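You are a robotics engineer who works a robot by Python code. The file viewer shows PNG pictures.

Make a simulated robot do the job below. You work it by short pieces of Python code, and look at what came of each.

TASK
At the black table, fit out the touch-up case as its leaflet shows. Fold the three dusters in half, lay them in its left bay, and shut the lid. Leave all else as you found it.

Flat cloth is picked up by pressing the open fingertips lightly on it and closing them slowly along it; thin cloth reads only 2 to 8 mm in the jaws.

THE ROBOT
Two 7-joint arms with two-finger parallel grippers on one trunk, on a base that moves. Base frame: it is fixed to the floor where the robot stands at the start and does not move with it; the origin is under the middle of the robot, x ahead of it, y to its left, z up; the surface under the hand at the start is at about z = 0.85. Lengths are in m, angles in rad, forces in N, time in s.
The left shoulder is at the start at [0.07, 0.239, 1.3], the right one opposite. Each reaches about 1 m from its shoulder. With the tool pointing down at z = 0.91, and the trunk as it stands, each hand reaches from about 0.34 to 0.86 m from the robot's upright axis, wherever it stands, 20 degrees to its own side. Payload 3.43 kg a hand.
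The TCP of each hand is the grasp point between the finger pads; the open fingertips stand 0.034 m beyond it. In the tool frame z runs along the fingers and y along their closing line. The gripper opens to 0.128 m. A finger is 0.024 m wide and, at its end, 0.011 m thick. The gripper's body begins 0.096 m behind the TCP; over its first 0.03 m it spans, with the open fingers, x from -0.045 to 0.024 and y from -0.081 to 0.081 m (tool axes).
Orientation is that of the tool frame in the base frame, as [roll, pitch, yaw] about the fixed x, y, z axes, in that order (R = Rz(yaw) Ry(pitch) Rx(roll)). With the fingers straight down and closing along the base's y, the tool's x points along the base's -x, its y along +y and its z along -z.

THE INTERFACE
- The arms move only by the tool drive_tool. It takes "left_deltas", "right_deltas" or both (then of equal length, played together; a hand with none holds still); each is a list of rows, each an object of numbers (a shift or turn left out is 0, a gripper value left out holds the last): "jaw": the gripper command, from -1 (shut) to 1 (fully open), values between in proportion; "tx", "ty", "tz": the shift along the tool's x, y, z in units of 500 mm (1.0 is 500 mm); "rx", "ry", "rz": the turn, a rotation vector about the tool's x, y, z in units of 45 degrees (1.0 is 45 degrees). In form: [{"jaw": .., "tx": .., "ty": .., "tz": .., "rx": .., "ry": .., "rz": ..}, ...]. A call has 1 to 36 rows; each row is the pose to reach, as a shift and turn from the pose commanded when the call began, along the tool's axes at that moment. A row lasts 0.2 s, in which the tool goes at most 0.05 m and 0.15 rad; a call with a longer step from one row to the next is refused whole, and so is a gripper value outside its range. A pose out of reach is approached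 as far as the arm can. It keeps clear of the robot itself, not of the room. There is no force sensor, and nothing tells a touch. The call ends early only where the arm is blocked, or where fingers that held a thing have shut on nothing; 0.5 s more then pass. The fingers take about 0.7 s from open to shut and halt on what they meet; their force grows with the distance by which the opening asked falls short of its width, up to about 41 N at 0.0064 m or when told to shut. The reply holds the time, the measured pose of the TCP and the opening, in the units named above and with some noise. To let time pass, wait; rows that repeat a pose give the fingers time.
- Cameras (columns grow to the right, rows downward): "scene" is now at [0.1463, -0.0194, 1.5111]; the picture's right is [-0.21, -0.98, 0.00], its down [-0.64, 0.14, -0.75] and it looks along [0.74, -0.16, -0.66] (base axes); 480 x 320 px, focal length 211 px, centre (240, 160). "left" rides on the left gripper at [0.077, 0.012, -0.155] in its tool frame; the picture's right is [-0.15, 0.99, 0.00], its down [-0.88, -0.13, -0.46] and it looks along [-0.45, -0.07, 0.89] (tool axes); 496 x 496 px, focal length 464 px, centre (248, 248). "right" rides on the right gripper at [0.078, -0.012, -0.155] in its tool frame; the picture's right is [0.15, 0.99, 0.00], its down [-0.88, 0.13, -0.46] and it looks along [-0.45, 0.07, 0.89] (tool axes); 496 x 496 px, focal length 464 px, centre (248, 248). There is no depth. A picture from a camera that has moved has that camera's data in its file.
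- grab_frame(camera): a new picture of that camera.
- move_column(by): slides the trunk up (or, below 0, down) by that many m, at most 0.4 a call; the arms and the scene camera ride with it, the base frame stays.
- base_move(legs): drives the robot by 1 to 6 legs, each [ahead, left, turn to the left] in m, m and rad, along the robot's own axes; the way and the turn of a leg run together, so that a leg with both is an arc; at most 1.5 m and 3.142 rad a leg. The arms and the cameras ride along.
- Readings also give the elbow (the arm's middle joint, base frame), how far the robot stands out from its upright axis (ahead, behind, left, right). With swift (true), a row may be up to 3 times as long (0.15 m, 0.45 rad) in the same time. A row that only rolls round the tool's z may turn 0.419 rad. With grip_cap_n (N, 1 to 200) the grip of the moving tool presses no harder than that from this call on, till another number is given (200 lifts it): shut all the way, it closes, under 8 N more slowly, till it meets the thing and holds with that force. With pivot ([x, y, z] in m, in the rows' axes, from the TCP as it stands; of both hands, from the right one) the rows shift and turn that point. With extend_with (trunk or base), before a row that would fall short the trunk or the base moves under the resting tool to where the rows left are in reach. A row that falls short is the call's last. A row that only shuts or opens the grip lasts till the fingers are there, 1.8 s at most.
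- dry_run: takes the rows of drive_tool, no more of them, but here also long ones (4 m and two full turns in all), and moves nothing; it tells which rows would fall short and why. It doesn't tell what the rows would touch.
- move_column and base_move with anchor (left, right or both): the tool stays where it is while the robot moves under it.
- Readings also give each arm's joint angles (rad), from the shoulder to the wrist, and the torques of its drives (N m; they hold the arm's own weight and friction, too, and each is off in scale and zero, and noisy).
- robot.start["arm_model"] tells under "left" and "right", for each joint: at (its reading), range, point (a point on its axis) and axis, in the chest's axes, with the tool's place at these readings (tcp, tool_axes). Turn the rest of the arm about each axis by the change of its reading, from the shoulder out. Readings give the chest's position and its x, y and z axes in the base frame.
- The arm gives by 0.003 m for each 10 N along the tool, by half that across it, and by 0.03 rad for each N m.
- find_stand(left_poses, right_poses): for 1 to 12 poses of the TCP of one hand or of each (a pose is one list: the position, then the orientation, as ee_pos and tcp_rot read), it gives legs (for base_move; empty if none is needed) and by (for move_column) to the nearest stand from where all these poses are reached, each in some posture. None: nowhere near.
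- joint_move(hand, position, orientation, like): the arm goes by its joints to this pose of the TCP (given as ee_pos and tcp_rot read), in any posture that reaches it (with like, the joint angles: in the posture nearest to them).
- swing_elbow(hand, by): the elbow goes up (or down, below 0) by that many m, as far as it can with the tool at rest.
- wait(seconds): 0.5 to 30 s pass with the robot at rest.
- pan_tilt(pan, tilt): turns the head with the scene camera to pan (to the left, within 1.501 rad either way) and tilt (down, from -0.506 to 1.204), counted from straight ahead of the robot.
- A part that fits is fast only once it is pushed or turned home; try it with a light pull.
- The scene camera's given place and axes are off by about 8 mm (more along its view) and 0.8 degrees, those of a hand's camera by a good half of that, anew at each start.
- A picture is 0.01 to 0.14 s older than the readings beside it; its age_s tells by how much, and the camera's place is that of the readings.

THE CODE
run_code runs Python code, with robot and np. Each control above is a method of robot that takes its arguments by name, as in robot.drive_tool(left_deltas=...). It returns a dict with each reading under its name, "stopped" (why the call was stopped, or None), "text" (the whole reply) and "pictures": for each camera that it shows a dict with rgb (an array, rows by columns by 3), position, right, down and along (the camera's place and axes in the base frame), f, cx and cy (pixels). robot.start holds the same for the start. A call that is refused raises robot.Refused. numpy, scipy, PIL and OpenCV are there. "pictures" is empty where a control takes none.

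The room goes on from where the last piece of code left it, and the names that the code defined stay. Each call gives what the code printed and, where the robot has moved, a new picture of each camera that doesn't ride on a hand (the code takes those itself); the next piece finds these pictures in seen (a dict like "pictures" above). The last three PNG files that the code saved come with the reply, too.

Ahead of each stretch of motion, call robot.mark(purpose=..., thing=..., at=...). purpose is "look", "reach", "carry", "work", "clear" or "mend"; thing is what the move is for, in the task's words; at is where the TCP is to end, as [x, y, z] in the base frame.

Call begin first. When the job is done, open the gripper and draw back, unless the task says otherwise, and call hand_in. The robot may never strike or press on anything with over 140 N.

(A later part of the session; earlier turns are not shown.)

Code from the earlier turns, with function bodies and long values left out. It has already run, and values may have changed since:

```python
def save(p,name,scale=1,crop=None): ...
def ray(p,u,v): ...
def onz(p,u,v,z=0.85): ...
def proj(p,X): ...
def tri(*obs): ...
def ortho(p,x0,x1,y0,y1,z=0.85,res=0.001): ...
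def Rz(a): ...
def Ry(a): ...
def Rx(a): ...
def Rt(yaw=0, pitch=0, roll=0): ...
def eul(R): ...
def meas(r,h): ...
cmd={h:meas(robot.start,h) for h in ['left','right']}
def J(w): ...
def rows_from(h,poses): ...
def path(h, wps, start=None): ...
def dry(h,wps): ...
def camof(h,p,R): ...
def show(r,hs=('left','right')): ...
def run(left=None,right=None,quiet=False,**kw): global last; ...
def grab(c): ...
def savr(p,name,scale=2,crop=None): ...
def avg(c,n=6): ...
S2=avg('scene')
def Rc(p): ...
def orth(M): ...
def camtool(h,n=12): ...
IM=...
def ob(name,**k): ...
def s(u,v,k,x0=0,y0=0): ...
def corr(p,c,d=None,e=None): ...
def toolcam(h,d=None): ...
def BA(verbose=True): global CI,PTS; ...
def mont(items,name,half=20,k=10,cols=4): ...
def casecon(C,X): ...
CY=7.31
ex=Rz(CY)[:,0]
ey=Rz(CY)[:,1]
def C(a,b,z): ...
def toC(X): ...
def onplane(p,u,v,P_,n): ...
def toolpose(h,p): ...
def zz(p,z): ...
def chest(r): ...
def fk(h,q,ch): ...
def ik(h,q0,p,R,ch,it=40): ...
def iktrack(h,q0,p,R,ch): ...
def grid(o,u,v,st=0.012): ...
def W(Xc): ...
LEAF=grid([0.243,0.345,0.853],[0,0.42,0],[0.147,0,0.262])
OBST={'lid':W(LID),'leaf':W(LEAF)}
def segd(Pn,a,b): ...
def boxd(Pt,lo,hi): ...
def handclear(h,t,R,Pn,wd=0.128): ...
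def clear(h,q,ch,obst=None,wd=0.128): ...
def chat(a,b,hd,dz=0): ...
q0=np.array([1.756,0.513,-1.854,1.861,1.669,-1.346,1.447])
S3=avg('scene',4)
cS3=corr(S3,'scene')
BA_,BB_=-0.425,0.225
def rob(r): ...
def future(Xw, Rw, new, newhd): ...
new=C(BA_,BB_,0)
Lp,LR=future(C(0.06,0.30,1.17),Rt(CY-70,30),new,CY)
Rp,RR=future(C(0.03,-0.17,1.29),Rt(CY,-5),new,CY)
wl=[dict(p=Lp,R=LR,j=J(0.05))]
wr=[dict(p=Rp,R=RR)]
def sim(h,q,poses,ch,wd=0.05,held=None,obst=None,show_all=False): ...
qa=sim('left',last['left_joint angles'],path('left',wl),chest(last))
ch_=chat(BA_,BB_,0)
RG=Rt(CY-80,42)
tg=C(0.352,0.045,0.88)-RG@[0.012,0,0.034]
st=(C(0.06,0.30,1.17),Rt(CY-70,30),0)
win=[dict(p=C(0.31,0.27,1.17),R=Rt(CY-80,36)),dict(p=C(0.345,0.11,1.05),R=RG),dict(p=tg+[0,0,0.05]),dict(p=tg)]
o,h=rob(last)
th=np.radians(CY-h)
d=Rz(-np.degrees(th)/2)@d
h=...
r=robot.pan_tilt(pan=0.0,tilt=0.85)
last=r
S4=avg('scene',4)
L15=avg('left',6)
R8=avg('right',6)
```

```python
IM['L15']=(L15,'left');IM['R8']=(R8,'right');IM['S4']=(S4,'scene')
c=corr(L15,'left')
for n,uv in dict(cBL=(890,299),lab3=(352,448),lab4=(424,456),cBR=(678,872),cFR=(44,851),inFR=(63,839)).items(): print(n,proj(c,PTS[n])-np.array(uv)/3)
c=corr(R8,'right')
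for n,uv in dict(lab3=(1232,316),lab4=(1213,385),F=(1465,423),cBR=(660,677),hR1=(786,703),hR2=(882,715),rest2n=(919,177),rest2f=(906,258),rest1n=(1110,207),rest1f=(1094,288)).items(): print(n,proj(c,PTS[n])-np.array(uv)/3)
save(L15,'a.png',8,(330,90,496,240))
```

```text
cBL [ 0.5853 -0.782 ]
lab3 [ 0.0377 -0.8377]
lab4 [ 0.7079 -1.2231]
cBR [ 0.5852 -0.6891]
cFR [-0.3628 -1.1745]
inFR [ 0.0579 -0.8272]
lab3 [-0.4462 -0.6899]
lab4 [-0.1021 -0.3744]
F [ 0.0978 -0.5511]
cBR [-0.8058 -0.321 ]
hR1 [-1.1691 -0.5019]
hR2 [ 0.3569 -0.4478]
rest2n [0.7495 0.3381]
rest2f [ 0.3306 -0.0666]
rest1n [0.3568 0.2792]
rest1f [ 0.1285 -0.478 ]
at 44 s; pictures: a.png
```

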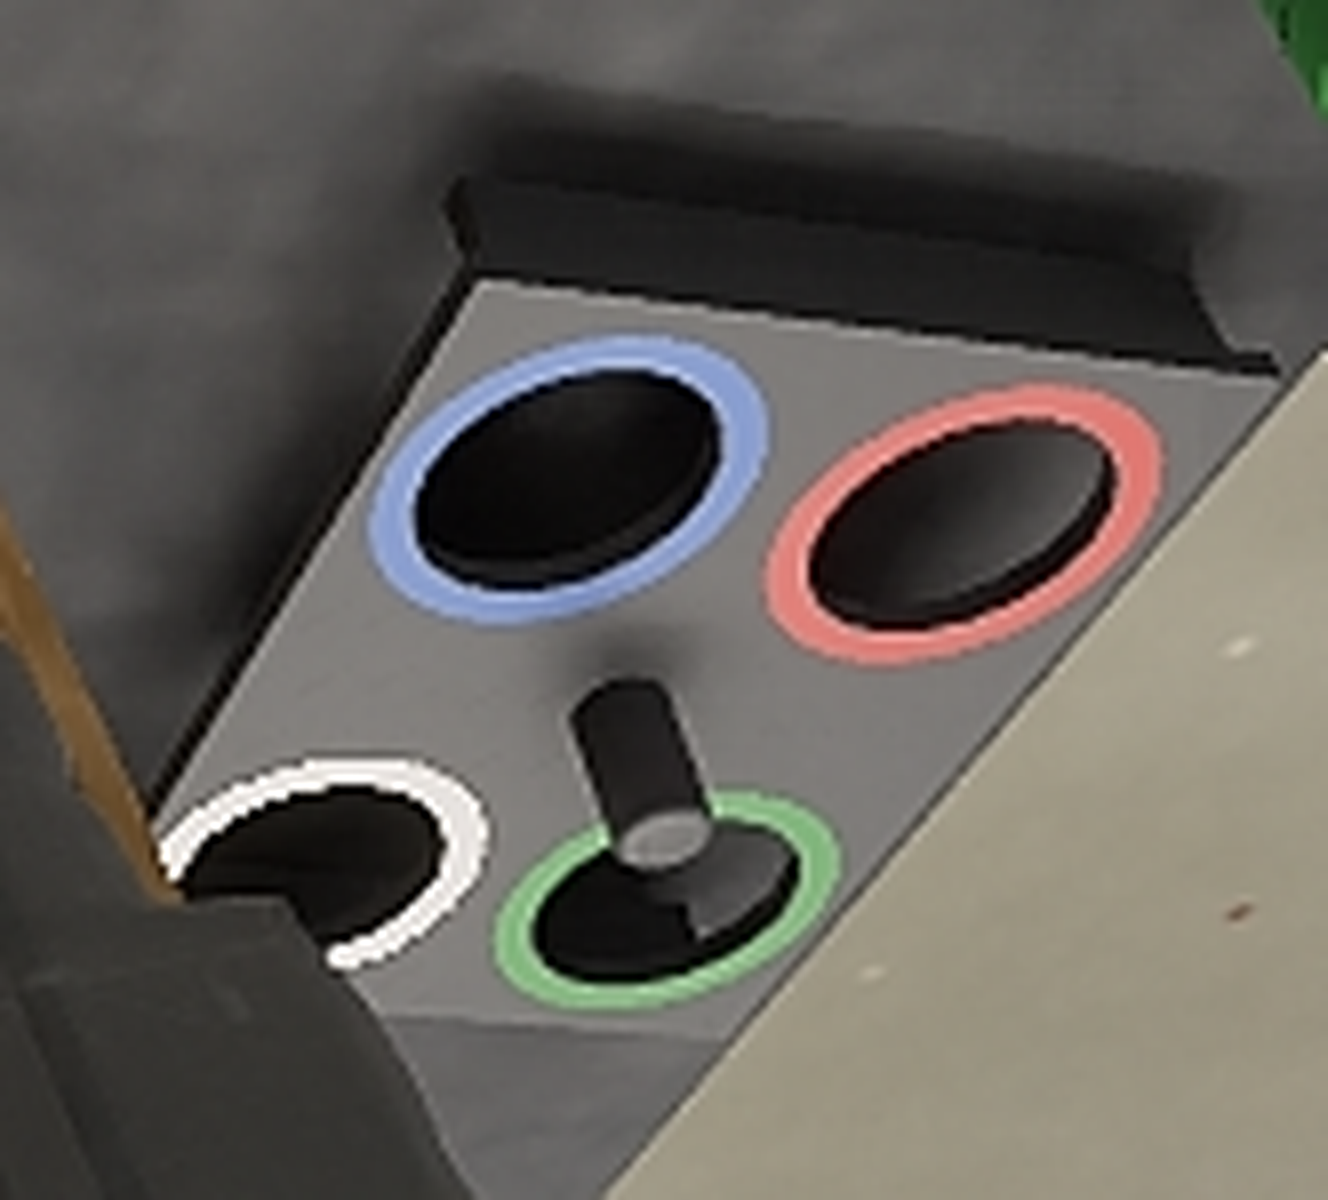

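```python
for n,uv in dict(cBL=(890,299),lab3=(352,448),lab4=(424,456),cBR=(678,872),cFR=(44,851),inFR=(63,839)).items(): ob(n,L15=np.array(uv)/3)
for n,uv in dict(lab3=(1232,316),lab4=(1213,385),F=(1465,423),cBR=(660,677),rest2n=(919,177),rest2f=(906,258),rest1n=(1110,207),rest1f=(1094,288)).items(): ob(n,R8=np.array(uv)/3)
for n,a,b in [('t1',(697,181),(481,280)),('t2',(965,737),(1281,378)),('knob',(392,662),(665,840)),('hb',(588,371),(569,480)),('hr',(732,652),(963,524)),('hg',(301,755),(668,901))]:
    ob(n,L0=s(*a,7,20,260),L15=s(*b,8,330,90))
for n,uv in dict(cBL=(756,535),cBR=(1082,538),cFR=(1224,837),white=(661,531),blue=(502,599),green=(731,407),E=(797,701),D=(624,510),leafTR=(609,268)).items(): ob(n,S4=np.array(uv)/3)
ob('lidTL',S4=s(778,255,3),S0=s(467,314,3),S2=s(1120,177,6,200,90));ob('lidTR',S4=s(1213,260,3),S0=s(806,271,3))
IM['S3']=(S3,'scene');ob('red',S4=s(558,819,3),S3=s(530,407,3),S0=s(356,891,3),S2=s(329,935,6,200,90))
for n,uv in dict(white=(619,178),blue=(466,236),cFR=(1085,417),cBL=(709,179),E=(743,333)).items(): ob(n,S3=np.array(uv)/3)
BA(False)
for n in ['t1','t2','knob','hb','hr','hg','lidTL','lidTR','red','green','white','blue','cBL','cFR','leafTR']: print(n,toC(PTS[n]))
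zt=np.mean([PTS[n][2] for n in ['t1','t2','hb','hr','hg']])
print('t3',toC(onz(CI['L15'],*s(728,1042,8,330,90),zt)))
print('lid L edge',[toC(onplane(CI['L15'],u/3,v/3,C(0,0.1805,0),ey)) for u,v in [(906,314),(917,311),(1050,595),(1057,590)]])
print('lid R edge',[toC(onplane(CI['L15'],u/3,v/3,C(0,-0.1805,0),ey)) for u,v in [(690,878),(742,1083)]])
print('lid handle',[toC(onplane(CI['S4'],u/3,v/3,C(0,b,0),ey)) for u,v,b in [(960,231,0.04),(1046,232,-0.04)]])
```

```text
t1 [0.2852 0.1268 0.8776]
t2 [0.4174 0.1269 0.8771]
knob [0.3502 0.047  0.9064]
hb [0.319  0.0903 0.8752]
hr [0.3871 0.0904 0.8751]
hg [ 0.3865 -0.0004  0.8764]
lidTL [0.2272 0.1768 1.2175]
lidTR [ 0.2154 -0.1868  1.2245]
red [-0.1297  0.3597  0.8923]
green [0.3775 0.207  0.9074]
white [0.1675 0.288  0.9028]
blue [0.0775 0.4523 0.9041]
cBL [0.1504 0.1804 0.9266]
cFR [-0.1498 -0.1811  0.9266]
leafTR [0.3878 0.3523 1.1149]
t3 [ 0.4198 -0.0376  0.8763]
lid L edge [array([0.1545, 0.1805, 0.9329]), array([0.1583, 0.1805, 0.9308]), array([0.178 , 0.1805, 1.0408]), array([0.1804, 0.1805, 1.0389])]
lid R edge [array([ 0.1558, -0.1805,  0.93  ]), array([ 0.1743, -0.1805,  1.0388])]
lid handle [array([0.1964, 0.04  , 1.2558]), array([ 0.2202, -0.04  ,  1.2442])]
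at 44 s; pictures: none, as the robot has not moved
```

```python
LID=np.vstack([grid([0.154,-0.181,0.932],[0,0.362,0],[0.068,0,0.292]),grid([0.160,-0.181,0.931],[0,0.362,0],[0.068,0,0.292]),grid([0.22,-0.04,1.22],[0,0.08,0],[0.0,0,0.03]),grid([0.22,-0.04,1.22],[0,0.08,0],[0.025,0,0.025])])
OBST={'lid':W(LID),'leaf':W(LEAF),'pots':W(np.vstack([grid([0.357,0.187,0.903],[0.04,0,0],[0,0.04,0]),grid([0.148,0.268,0.903],[0.04,0,0],[0,0.04,0])]))}
ch=chest(last)
RG=Rt(CY-82,42);kn=C(0.351,0.046,0.881);tg=kn-RG@[0.011,0,0.034];print(toC(tg))
win=[dict(p=C(0.22,0.30,1.19),R=Rt(CY-82,36)),dict(p=C(0.32,0.26,1.18),R=Rt(CY-88,40)),dict(p=C(0.37,0.17,1.13),R=Rt(CY-88,42)),dict(p=C(0.368,0.09,1.04),R=Rt(CY-85,42))]
ps=path('left',win)
qa=sim('left',last['left_joint angles'],ps,ch,show_all=True)
ps2=path('left',[dict(p=tg+[0,0,0.04],R=RG),dict(p=tg)],ps[-1])
qb=sim('left',qa,ps2,ch,show_all=True)
dry('left',ps+ps2)
```

```text
[0.349  0.0604 0.9136]
[0.098 0.3   1.176] 0.0 {'lid': ('fing', 0.118), 'leaf': ('fing', 0.233), 'pots': ('fing', 0.238)} [ 1.7  0.8 -1.6  2.2  1.7 -1.1  0.1]
[0.139 0.3   1.181] 0.0 {'lid': ('fing', 0.102), 'leaf': ('fing', 0.201), 'pots': ('fing', 0.242)} [ 1.7  0.8 -1.5  2.   1.8 -1.1 -0.1]
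[0.179 0.3   1.185] 0.0 {'lid': ('fing', 0.094), 'leaf': ('fing', 0.169), 'pots': ('fing', 0.247)} [ 1.7  0.7 -1.5  1.9  1.8 -1.1 -0.3]
[0.22 0.3  1.19] 0.0 {'lid': ('fing', 0.086), 'leaf': ('fing', 0.138), 'pots': ('fing', 0.252)} [ 1.7  0.7 -1.5  1.7  1.9 -1.1 -0.4]
[0.253 0.287 1.187] 0.0 {'lid': ('fing', 0.07), 'leaf': ('fing', 0.118), 'pots': ('fing', 0.25)} [ 1.6  0.6 -1.5  1.5  2.  -1.1 -0.6]
[0.287 0.273 1.183] 0.0 {'lid': ('fing', 0.066), 'leaf': ('fing', 0.103), 'pots': ('fing', 0.25)} [ 1.6  0.5 -1.4  1.4  2.  -1.2 -0.7]
[0.32 0.26 1.18] 0.0 {'lid': ('fing', 0.077), 'leaf': ('fing', 0.097), 'pots': ('fing', 0.244)} [ 1.6  0.4 -1.4  1.2  2.  -1.2 -0.8]
[0.337 0.23  1.163] 0.0 {'lid': ('fing', 0.084), 'leaf': ('cam', 0.089), 'pots': ('fing', 0.226)} [ 1.6  0.3 -1.4  1.1  2.  -1.2 -0.9]
[0.353 0.2   1.147] 0.0 {'lid': ('body', 0.068), 'leaf': ('cam', 0.068), 'pots': ('fing', 0.21)} [ 1.5  0.3 -1.4  1.   2.  -1.2 -0.9]
[0.37 0.17 1.13] 0.0 {'lid': ('body', 0.063), 'leaf': ('cam', 0.049), 'pots': ('fing', 0.195)} [ 1.5  0.2 -1.4  0.8  2.  -1.2 -1. ]
[0.369 0.143 1.1  ] 0.0 {'lid': ('body', 0.058), 'leaf': ('cam', 0.034), 'pots': ('fing', 0.172)} [ 1.5  0.1 -1.4  0.8  2.  -1.1 -1. ]
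[0.369 0.117 1.07 ] 0.0 {'lid': ('body', 0.055), 'leaf': ('cam', 0.033), 'pots': ('fing', 0.156)} [ 1.5  0.1 -1.4  0.7  2.  -1.1 -1. ]
[0.368 0.09  1.04 ] 0.0 {'lid': ('body', 0.059), 'leaf': ('cam', 0.041), 'pots': ('fing', 0.149)} [ 1.4 -0.  -1.5  0.7  2.  -1.1 -1. ]
ikerr 0.0001 {'lid': ('body', 0.055, [0.369, 0.117, 1.07]), 'leaf': ('cam', 0.033, [0.369, 0.117, 1.07]), 'pots': ('fing', 0.149, [0.368, 0.09, 1.04])} [ 1.42 -0.01 -1.45  0.65  1.98 -1.06 -1.  ]
[0.362 0.08  1.011] 0.0 {'lid': ('body', 0.059), 'leaf': ('cam', 0.051), 'pots': ('fing', 0.136)} [ 1.4 -0.  -1.5  0.7  2.  -1.  -1. ]
[0.355 0.07  0.982] 0.0 {'lid': ('body', 0.058), 'leaf': ('cam', 0.06), 'pots': ('cam', 0.114)} [ 1.3 -0.  -1.5  0.7  1.9 -0.9 -1. ]
[0.349 0.06  0.954] 0.0 {'lid': ('fore', 0.052), 'leaf': ('cam', 0.071), 'pots': ('cam', 0.085)} [ 1.3 -0.  -1.5  0.7  1.9 -0.9 -1. ]
[0.349 0.06  0.914] 0.0 {'lid': ('fore', 0.052), 'leaf': ('cam', 0.074), 'pots': ('cam', 0.045)} [ 1.2 -0.1 -1.5  0.5  1.9 -0.9 -1.1]
ikerr 0.0 {'lid': ('fore', 0.052, [0.349, 0.06, 0.954]), 'leaf': ('cam', 0.051, [0.362, 0.08, 1.011]), 'pots': ('cam', 0.045, [0.349, 0.06, 0.914])} [ 1.25 -0.1  -1.48  0.54  1.94 -0.9  -1.07]
every row is in reach
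at 44 s; pictures: scene
```

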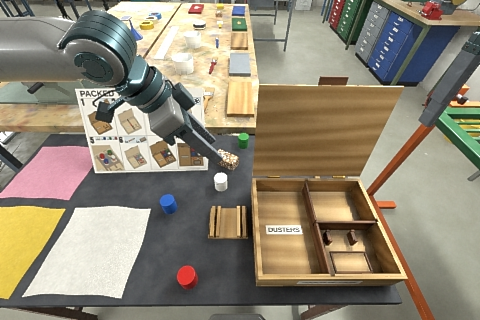

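```python
robot.mark(purpose="reach",thing="pot tray",at=tg.tolist())
run(left=[dict(p=C(0.22,0.30,1.19),R=Rt(CY-82,34)),dict(p=C(0.32,0.25,1.185),R=Rt(CY-90,34),j=J(0.05))])
L16=avg('left',6);save(L16,'l.png',3)
print(clear('left',last['left_joint angles'],chest(last),wd=0.05))
```

```text
t 46.8 stopped: None
left pos [0.8605 0.1816 1.1839] err [ 0.002  -0.0014 -0.0011] roterr [-0.001 -0.002 -0.001] grip 0.0499 elbow [0.554, 0.49, 1.329] 
   q [1.632, 0.375, -1.443, 1.15, 1.984, -1.307, -0.813] tq [32.66, -0.1, 12.73, -0.99, 0.36, 0.65, -0.12]
{'lid': ('fing', 0.069), 'leaf': ('fing', 0.111), 'pots': ('fing', 0.25)}
at 47 s; pictures: scene, l.png
```

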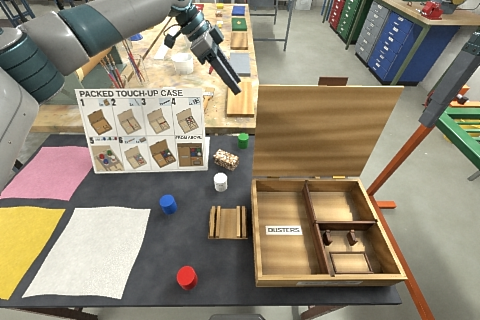

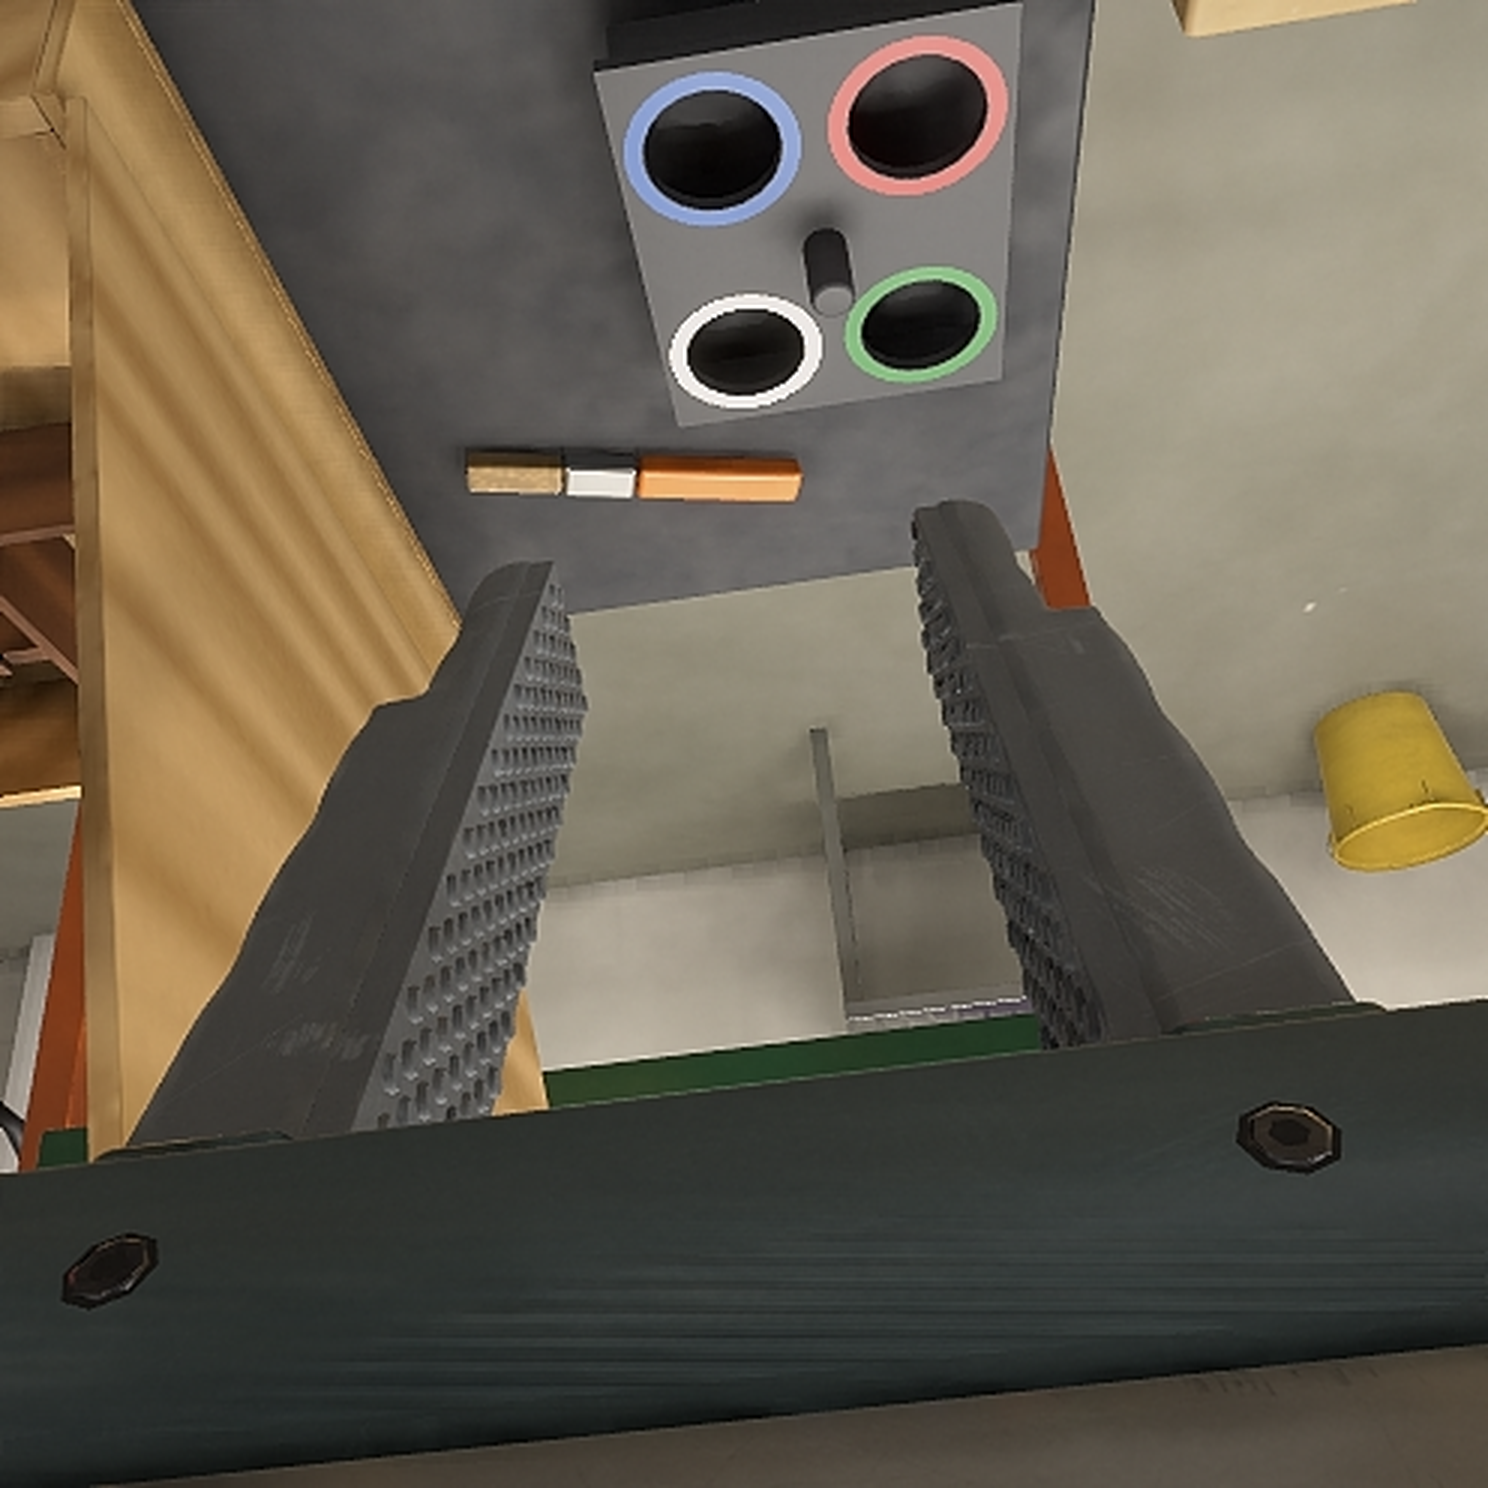

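```python
IM['L16']=(L16,'left')
for n,uv in dict(t1=(595,71),t2=(1021,2),knob=(833,300),hb=(713,149),hr=(918,116),hg=(921,324)).items(): ob(n,L16=np.array(uv)/3)
ob('t3',L16=s(1000,379,3),L15=s(728,1042,8,330,90))
BA(False)
for n in ['t1','t2','t3','knob','hb','hr','hg']: print(n,toC(PTS[n]))
c=CI['L16'];zt=np.mean([PTS[n][2] for n in ['t1','t2','hb','hr','hg']])
print('t4',toC(onz(c,679/3,427/3,zt)),'hw',toC(onz(c,746/3,351/3,zt)))
print('hole dia',np.linalg.norm(onz(c,644/3,157/3,zt)-onz(c,783/3,140/3,zt)),'knob dia',np.linalg.norm(onz(c,812/3,302/3,0.906)-onz(c,854/3,297/3,0.906)))
print('brush',[toC(onz(c,u/3,v/3,0.866)) for u,v in [(468,478),(565,481),(637,483),(799,488)]])
kc=np.mean([PTS['t1'],PTS['t3']],0);print(toC(kc))
kn=zz((kc+PTS['knob'])/2,0.881);tg=kn-RG@[0.010,0,0.034]
w=[dict(p=C(0.365,0.155,1.135),R=Rt(CY-88,42)),dict(p=C(0.365,0.08,1.04),R=Rt(CY-85,42)),dict(p=tg+[0,0,0.04],R=RG,v=0.035)]
sim('left',last['left_joint angles'],path('left',w),chest(last))
run(left=w)
L17=avg('left',6);save(L17,'l.png',3)
print(clear('left',last['left_joint angles'],chest(last),wd=0.05))
```

```text
t1 [0.2872 0.1248 0.8746]
t2 [0.4192 0.1253 0.8756]
t3 [ 0.4188 -0.0361  0.8773]
knob [0.353  0.0441 0.9031]
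hb [0.3195 0.0899 0.8746]
hr [0.3876 0.0901 0.8748]
hg [ 0.3875 -0.0014  0.8755]
t4 [ 0.2869 -0.0383  0.875 ] hw [ 0.3193 -0.0018  0.875 ]
hole dia 0.0462826496144244 knob dia 0.014582795245464278
brush [array([ 0.1911, -0.06  ,  0.866 ]), array([ 0.2314, -0.0712,  0.866 ]), array([ 0.2619, -0.0795,  0.866 ]), array([ 0.3325, -0.0991,  0.866 ])]
[0.353  0.0443 0.8759]
ikerr 0.0001 {'lid': ('body', 0.051, [0.365, 0.105, 1.072]), 'leaf': ('cam', 0.043, [0.365, 0.105, 1.072]), 'pots': ('cam', 0.084, [0.351, 0.059, 0.953])} [ 1.3  -0.05 -1.48  0.65  1.91 -0.91 -0.96]
t 49.9 stopped: None
left pos [ 0.9149 -0.003   0.9525] err [ 0.0016 -0.0008 -0.0005] roterr [-0.001  0.     0.003] grip 0.0499 elbow [0.579, 0.316, 1.189] 
   q [1.306, -0.04, -1.497, 0.691, 1.911, -0.895, -0.939] tq [34.64, -1.13, 9.27, 0.67, 0.53, 0.68, -0.1]
{'lid': ('fore', 0.05), 'leaf': ('cam', 0.073), 'pots': ('cam', 0.088)}
at 50 s; pictures: scene, l.png
```

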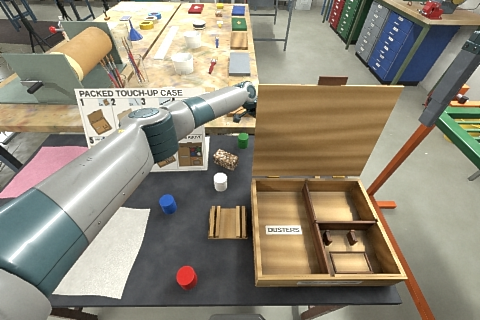

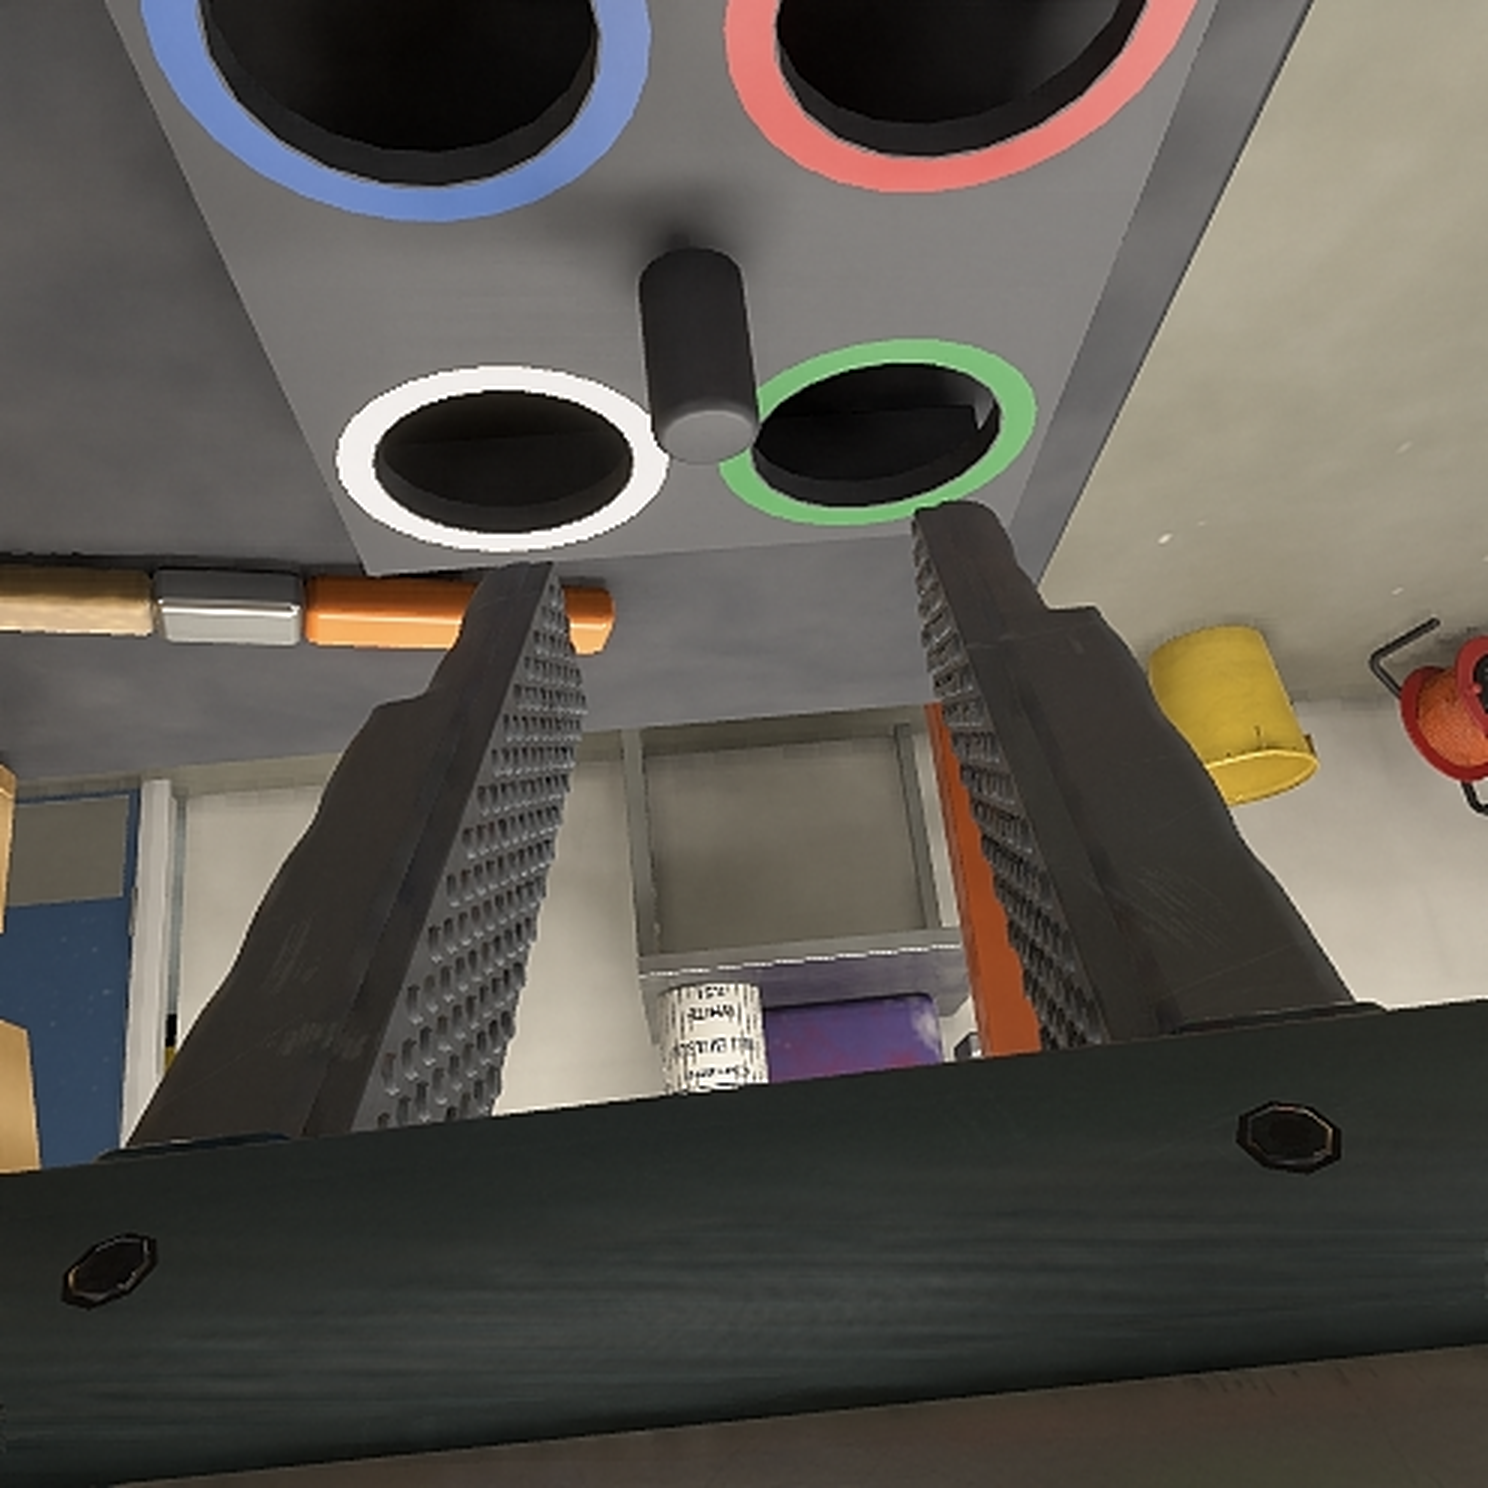

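```python
IM['L17']=(L17,'left')
ob('knob',L17=s(708,436,3));ob('t4',L17=s(368,577,3),L16=s(679,427,3))
BA(False)
for n in ['t1','t2','t3','t4','knob']: print(n,toC(PTS[n]))
c=corr(L17,'left');tp,tR=toolpose('left',L17)
k=onz(c,708/3,436/3,0.904);print(toC(k),toC(tp),(k-tp)@tR)
print('brush',[toC(tri((c,u/3,v/3),(CI['L16'],u2/3,v2/3))[0]) for u,v,u2,v2 in [(160,600,566,470),(300,605,635,472),(608,620,799,482)]])
want=zz(k,0.8805)-RG@[0.009,0,0.034]
g=cmd['left'][0]+(want-tp);print(toC(g),toC(tg))
run(left=[dict(p=g,v=0.015)])
L18=avg('left',4);save(L18,'a.png',2)
run(left=[dict(j=-1,n=2)])
L19=avg('left',6);save(L19,'l.png',2)
```

```text
t1 [0.2871 0.1249 0.8748]
t2 [0.419  0.1254 0.8758]
t3 [ 0.4187 -0.0359  0.8776]
t4 [ 0.2867 -0.036   0.877 ]
knob [0.353  0.0441 0.9033]
[0.353  0.0451 0.904 ] [0.3527 0.0583 0.9527] [ 0.0229 -0.0017  0.0449]
brush [array([ 0.2311, -0.0739,  0.8574]), array([ 0.2606, -0.0828,  0.8566]), array([ 0.3325, -0.1106,  0.853 ])]
[0.3488 0.0621 0.912 ] [0.3509 0.0594 0.913 ]
t 51.0 stopped: None
left pos [ 0.9128 -0.001   0.9111] err [ 0.0018 -0.0013 -0.0009] roterr [-0.     0.     0.004] grip 0.0499 elbow [0.571, 0.3, 1.165] 
   q [1.243, -0.073, -1.464, 0.597, 1.904, -0.888, -1.035] tq [33.47, -2.32, 8.67, 1.47, 0.43, 0.77, -0.05]
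t 51.7 stopped: None
left pos [ 0.913  -0.0012  0.9111] err [ 0.002  -0.0015 -0.0009] roterr [0.002 0.    0.004] grip 0.0149 elbow [0.571, 0.299, 1.165] 
   q [1.243, -0.077, -1.463, 0.59, 1.904, -0.892, -1.038] tq [33.37, -1.77, 8.16, 1.44, 0.59, 0.7, -0.06]
at 52 s; pictures: scene, a.png, l.png
```

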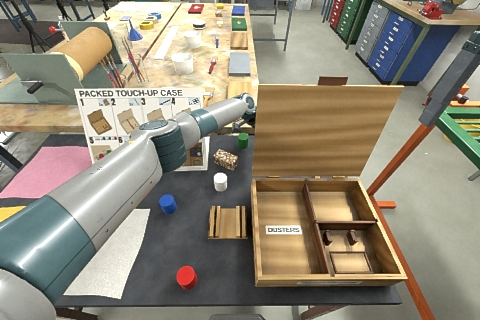

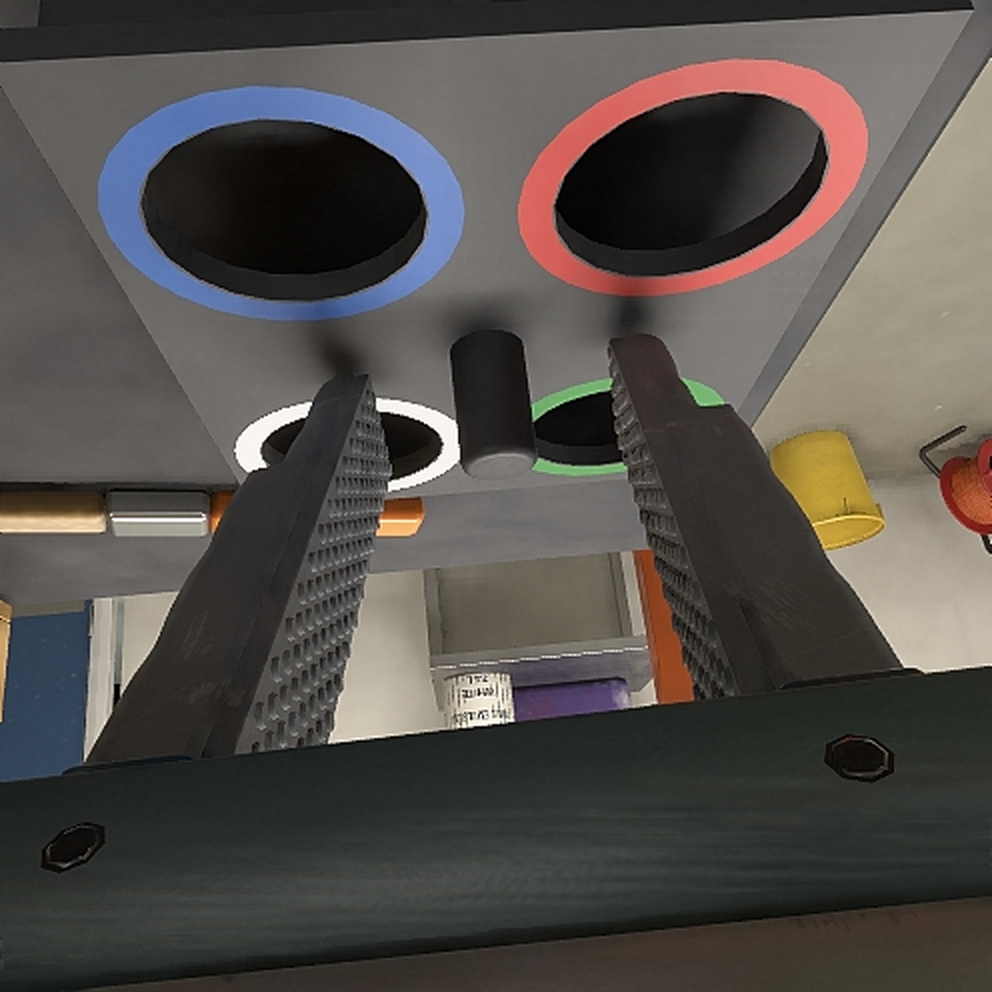

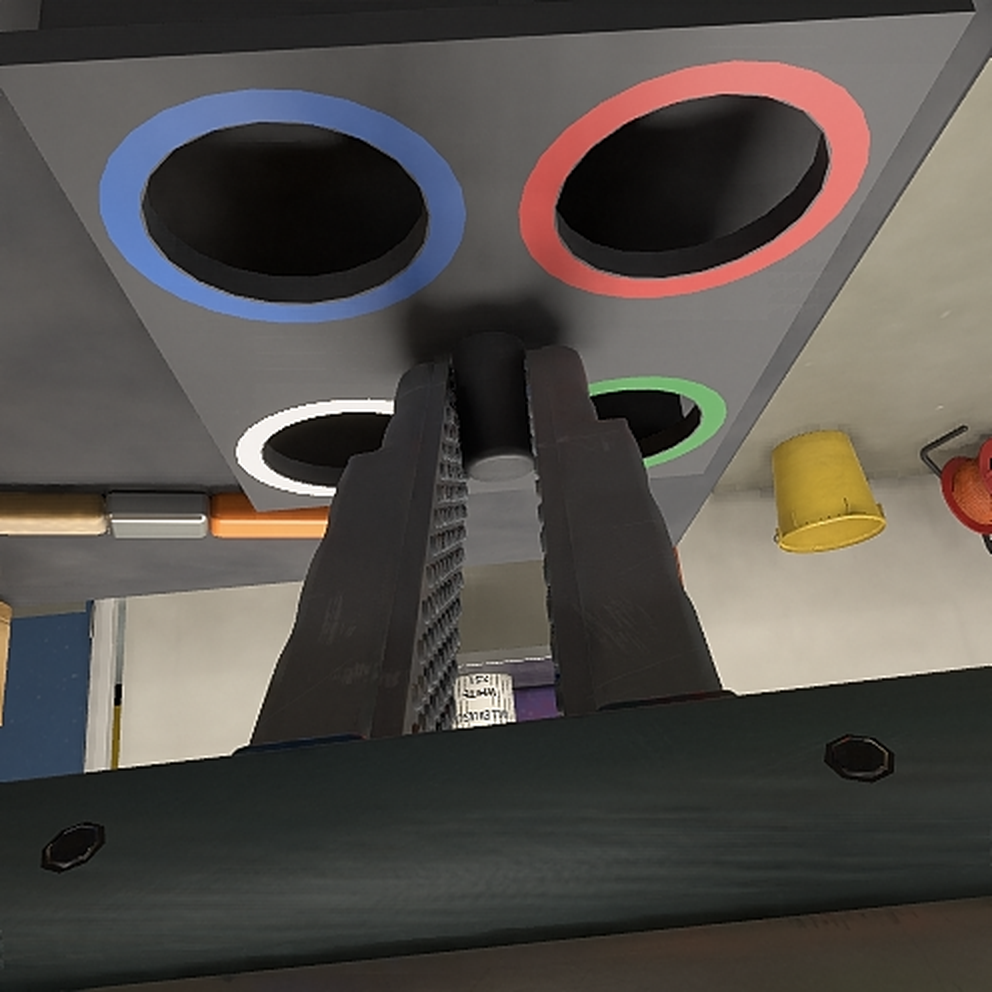

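```python
tp,tR=toolpose('left',L19)
tcen=C(0.353,0.0447,0.863);held=(tR.T@Rz(CY),tR.T@(tcen-tp),[0.067,0.083,0.014])
offT=toC(tp)-toC(tcen);print(offT)
g=cmd['left'][0].copy()
hov=C(0.0715+offT[0],-0.0865+offT[1],0.911+0.085)
w=[dict(p=g+[0,0,0.03],v=0.015),dict(p=C(0.362,0.075,1.03),v=0.035),dict(p=C(0.365,0.15,1.145)),dict(p=C(0.355,0.27,1.21)),dict(p=C(0.31,0.315,1.215)),dict(p=C(0.16,0.315,1.20)),dict(p=C(0.085,0.26,1.16)),dict(p=hov+[0,0,0.03]-0.01*ex+0.03*ey),dict(p=hov+[0,0,0.005],n=2)]
ps=path('left',w);print(len(ps))
tpR,tRR=cmd['right']
def handpts(t,R):
    return np.vstack([grid([0,sg*0.07,0.034],[0,0,-0.13],[0.001,0,0]) for sg in (-1,1)]+[grid([-.045,-.081,-.096],[0.07,0,0],[0,.162,0]),grid([0.05,-.035,-.14],[0.05,0,0],[0,.05,0])])@R.T+t
ob2=dict(OBST);ob2['rhand']=handpts(tpR,tRR)
qb=sim('left',last['left_joint angles'],ps,chest(last),wd=0.015,held=held,obst=ob2,show_all=True)
dry('left',ps)
```

```text
[-0.002   0.0159  0.0482]
33
[0.349 0.062 0.922] 0.0 {'lid': ('fore', 0.055), 'leaf': ('cam', 0.071), 'pots': ('cam', 0.054), 'rhand': ('body', 0.375)} [ 1.3 -0.1 -1.5  0.6  1.9 -0.9 -1. ]
[0.349 0.062 0.932] 0.0 {'lid': ('fore', 0.055), 'leaf': ('cam', 0.071), 'pots': ('held', 0.058), 'rhand': ('body', 0.37)} [ 1.3 -0.1 -1.5  0.6  1.9 -0.9 -1. ]
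[0.349 0.062 0.942] 0.0 {'lid': ('fore', 0.054), 'leaf': ('cam', 0.07), 'pots': ('held', 0.058), 'rhand': ('body', 0.365)} [ 1.3 -0.  -1.5  0.7  1.9 -0.9 -1. ]
[0.353 0.066 0.971] 0.0 {'lid': ('body', 0.057), 'leaf': ('cam', 0.064), 'pots': ('held', 0.054), 'rhand': ('body', 0.358)} [ 1.3 -0.  -1.5  0.7  1.9 -0.9 -0.9]
[0.358 0.071 1.001] 0.0 {'lid': ('body', 0.055), 'leaf': ('cam', 0.06), 'pots': ('held', 0.06), 'rhand': ('body', 0.351)} [ 1.4 -0.  -1.5  0.7  1.9 -1.  -0.9]
[0.362 0.075 1.03 ] 0.0 {'lid': ('body', 0.053), 'leaf': ('cam', 0.057), 'pots': ('held', 0.079), 'rhand': ('body', 0.345)} [ 1.4  0.  -1.5  0.7  1.9 -1.  -0.9]
[0.363 0.094 1.059] 0.0 {'lid': ('body', 0.047), 'leaf': ('cam', 0.047), 'pots': ('held', 0.097), 'rhand': ('body', 0.347)} [ 1.4  0.1 -1.5  0.8  1.9 -1.  -0.8]
[0.363 0.112 1.088] 0.0 {'lid': ('body', 0.044), 'leaf': ('cam', 0.05), 'pots': ('held', 0.122), 'rhand': ('body', 0.353)} [ 1.5  0.1 -1.4  0.9  1.9 -1.  -0.8]
[0.364 0.131 1.116] 0.0 {'lid': ('body', 0.047), 'leaf': ('cam', 0.054), 'pots': ('held', 0.151), 'rhand': ('held', 0.354)} [ 1.5  0.1 -1.4  0.9  1.9 -1.1 -0.8]
[0.365 0.15  1.145] 0.0 {'lid': ('body', 0.051), 'leaf': ('cam', 0.068), 'pots': ('held', 0.18), 'rhand': ('held', 0.349)} [ 1.5  0.2 -1.4  0.9  2.  -1.1 -0.8]
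[0.362 0.18  1.161] 0.0 {'lid': ('body', 0.064), 'leaf': ('cam', 0.081), 'pots': ('held', 0.196), 'rhand': ('held', 0.354)} [ 1.6  0.2 -1.4  1.   2.  -1.1 -0.8]
[0.36  0.21  1.178] 0.0 {'lid': ('held', 0.083), 'leaf': ('held', 0.068), 'pots': ('held', 0.212), 'rhand': ('held', 0.363)} [ 1.6  0.3 -1.4  1.   2.  -1.2 -0.8]
[0.358 0.24  1.194] 0.0 {'lid': ('held', 0.077), 'leaf': ('held', 0.041), 'pots': ('held', 0.228), 'rhand': ('held', 0.375)} [ 1.6  0.4 -1.4  1.1  2.  -1.2 -0.8]
[0.355 0.27  1.21 ] 0.0 {'lid': ('held', 0.072), 'leaf': ('held', 0.034), 'pots': ('held', 0.245), 'rhand': ('held', 0.39)} [ 1.6  0.4 -1.4  1.1  2.  -1.2 -0.8]
[0.332 0.293 1.212] 0.0 {'lid': ('held', 0.051), 'leaf': ('held', 0.035), 'pots': ('held', 0.247), 'rhand': ('held', 0.391)} [ 1.6  0.5 -1.4  1.2  2.  -1.2 -0.8]
[0.31  0.315 1.215] 0.0 {'lid': ('held', 0.044), 'leaf': ('held', 0.039), 'pots': ('held', 0.25), 'rhand': ('held', 0.394)} [ 1.6  0.6 -1.4  1.3  2.  -1.2 -0.7]
[0.273 0.315 1.211] 0.0 {'lid': ('held', 0.035), 'leaf': ('held', 0.059), 'pots': ('held', 0.246), 'rhand': ('held', 0.375)} [ 1.6  0.6 -1.4  1.5  2.  -1.2 -0.6]
[0.235 0.315 1.208] 0.0 {'lid': ('held', 0.035), 'leaf': ('held', 0.09), 'pots': ('held', 0.242), 'rhand': ('held', 0.359)} [ 1.6  0.7 -1.4  1.6  2.  -1.1 -0.5]
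[0.198 0.315 1.204] 0.0 {'lid': ('held', 0.035), 'leaf': ('held', 0.121), 'pots': ('held', 0.238), 'rhand': ('held', 0.346)} [ 1.6  0.8 -1.4  1.8  1.9 -1.1 -0.5]
[0.16  0.315 1.2  ] 0.0 {'lid': ('held', 0.035), 'leaf': ('held', 0.152), 'pots': ('held', 0.235), 'rhand': ('held', 0.337)} [ 1.6  0.8 -1.4  1.9  1.9 -1.  -0.4]
[0.135 0.297 1.187] 0.0 {'lid': ('held', 0.017), 'leaf': ('held', 0.167), 'pots': ('held', 0.221), 'rhand': ('held', 0.32)} [ 1.6  0.8 -1.4  2.   1.8 -1.  -0.3]
[0.11  0.278 1.173] 0.0 {'lid': ('held', 0.016), 'leaf': ('held', 0.182), 'pots': ('held', 0.208), 'rhand': ('held', 0.305)} [ 1.6  0.8 -1.5  2.1  1.8 -0.9 -0.2]
[0.085 0.26  1.16 ] 0.0 {'lid': ('held', 0.038), 'leaf': ('held', 0.199), 'pots': ('held', 0.195), 'rhand': ('held', 0.293)} [ 1.6  0.8 -1.5  2.2  1.7 -0.9 -0. ]
[0.082 0.222 1.143] 0.0 {'lid': ('held', 0.037), 'leaf': ('held', 0.2), 'pots': ('held', 0.178), 'rhand': ('held', 0.269)} [ 1.6  0.7 -1.5  2.2  1.6 -0.9  0.1]
[0.079 0.185 1.126] 0.0 {'lid': ('held', 0.036), 'leaf': ('held', 0.209), 'pots': ('held', 0.162), 'rhand': ('held', 0.249)} [ 1.6  0.6 -1.6  2.2  1.5 -0.9  0.2]
[0.075 0.147 1.11 ] 0.0 {'lid': ('held', 0.035), 'leaf': ('held', 0.223), 'pots': ('held', 0.154), 'rhand': ('held', 0.235)} [ 1.5  0.5 -1.6  2.1  1.4 -0.9  0.3]
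[0.072 0.11  1.093] 0.0 {'lid': ('held', 0.035), 'leaf': ('held', 0.243), 'pots': ('held', 0.157), 'rhand': ('held', 0.228)} [ 1.5  0.4 -1.6  2.1  1.3 -0.9  0.3]
[0.069 0.072 1.076] 0.0 {'lid': ('held', 0.034), 'leaf': ('held', 0.267), 'pots': ('held', 0.17), 'rhand': ('plug', 0.204)} [ 1.5  0.3 -1.6  2.   1.2 -0.9  0.4]
[0.066 0.035 1.06 ] 0.0 {'lid': ('held', 0.033), 'leaf': ('fore', 0.27), 'pots': ('held', 0.191), 'rhand': ('plug', 0.17)} [ 1.5  0.2 -1.6  2.   1.2 -0.9  0.4]
[ 0.063 -0.003  1.043] 0.0 {'lid': ('held', 0.033), 'leaf': ('fore', 0.262), 'pots': ('cam', 0.211), 'rhand': ('plug', 0.14)} [ 1.4  0.1 -1.6  1.9  1.1 -0.9  0.4]
[ 0.059 -0.041  1.026] 0.0 {'lid': ('held', 0.032), 'leaf': ('fore', 0.257), 'pots': ('cam', 0.219), 'rhand': ('plug', 0.116)} [ 1.4  0.  -1.6  1.8  1.1 -0.8  0.4]
[ 0.064 -0.056  1.014] 0.0 {'lid': ('held', 0.024), 'leaf': ('fore', 0.253), 'pots': ('cam', 0.219), 'rhand': ('plug', 0.114)} [ 1.4  0.  -1.7  1.7  1.1 -0.8  0.4]
[ 0.069 -0.071  1.001] 0.0 {'lid': ('held', 0.017), 'leaf': ('fore', 0.249), 'pots': ('cam', 0.22), 'rhand': ('plug', 0.111)} [ 1.4 -0.  -1.7  1.7  1.1 -0.8  0.4]
ikerr 0.0 {'lid': ('held', 0.016, [0.11, 0.278, 1.173]), 'leaf': ('held', 0.034, [0.355, 0.27, 1.21]), 'pots': ('cam', 0.054, [0.349, 0.062, 0.922]), 'rhand': ('plug', 0.111, [0.069, -0.071, 1.001])} [ 1.36 -0.02 -1.67  1.67  1.09 -0.81  0.4 ]
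every row is in reach
at 52 s; pictures: scene
```

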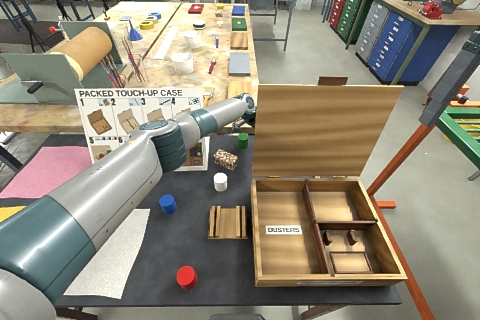

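```python
w=[dict(p=g+[0,0,0.03],v=0.015),dict(p=C(0.362,0.075,1.03),v=0.035),dict(p=C(0.365,0.15,1.145)),dict(p=C(0.355,0.27,1.215)),dict(p=C(0.31,0.318,1.22)),dict(p=C(0.12,0.318,1.20)),dict(p=C(0.07,0.25,1.16)),dict(p=hov+[0,0,0.03]-0.01*ex+0.03*ey),dict(p=hov+[0,0,0.003],n=2)]
ps=path('left',w);print(len(ps))
qb=sim('left',last['left_joint angles'],ps,chest(last),wd=0.015,held=held,obst=ob2)
robot.mark(purpose="carry",thing="pot tray",at=zz(hov,0.922).tolist())
run(left=ps)
L20=avg('left',6);R9=avg('right',6);save(L20,'l.png',3);save(R9,'r.png',5,(190,60,440,280))
```

```text
34
ikerr 0.0 {'lid': ('held', 0.016, [0.069, -0.071, 0.999]), 'leaf': ('held', 0.039, [0.355, 0.27, 1.215]), 'pots': ('cam', 0.054, [0.349, 0.062, 0.922]), 'rhand': ('plug', 0.112, [0.069, -0.071, 0.999])} [ 1.36 -0.02 -1.67  1.67  1.08 -0.81  0.4 ]
t 59.1 stopped: None
left pos [ 0.6519 -0.1678  0.9986] err [ 0.0011 -0.0009 -0.0004] roterr [0.001 0.002 0.003] grip 0.0149 elbow [0.583, 0.323, 1.21] 
   q [1.37, -0.024, -1.681, 1.681, 1.08, -0.798, 0.415] tq [27.8, -1.54, 14.95, 1.81, -0.25, 1.46, -0.03]
at 59 s; pictures: scene, l.png, r.png
```

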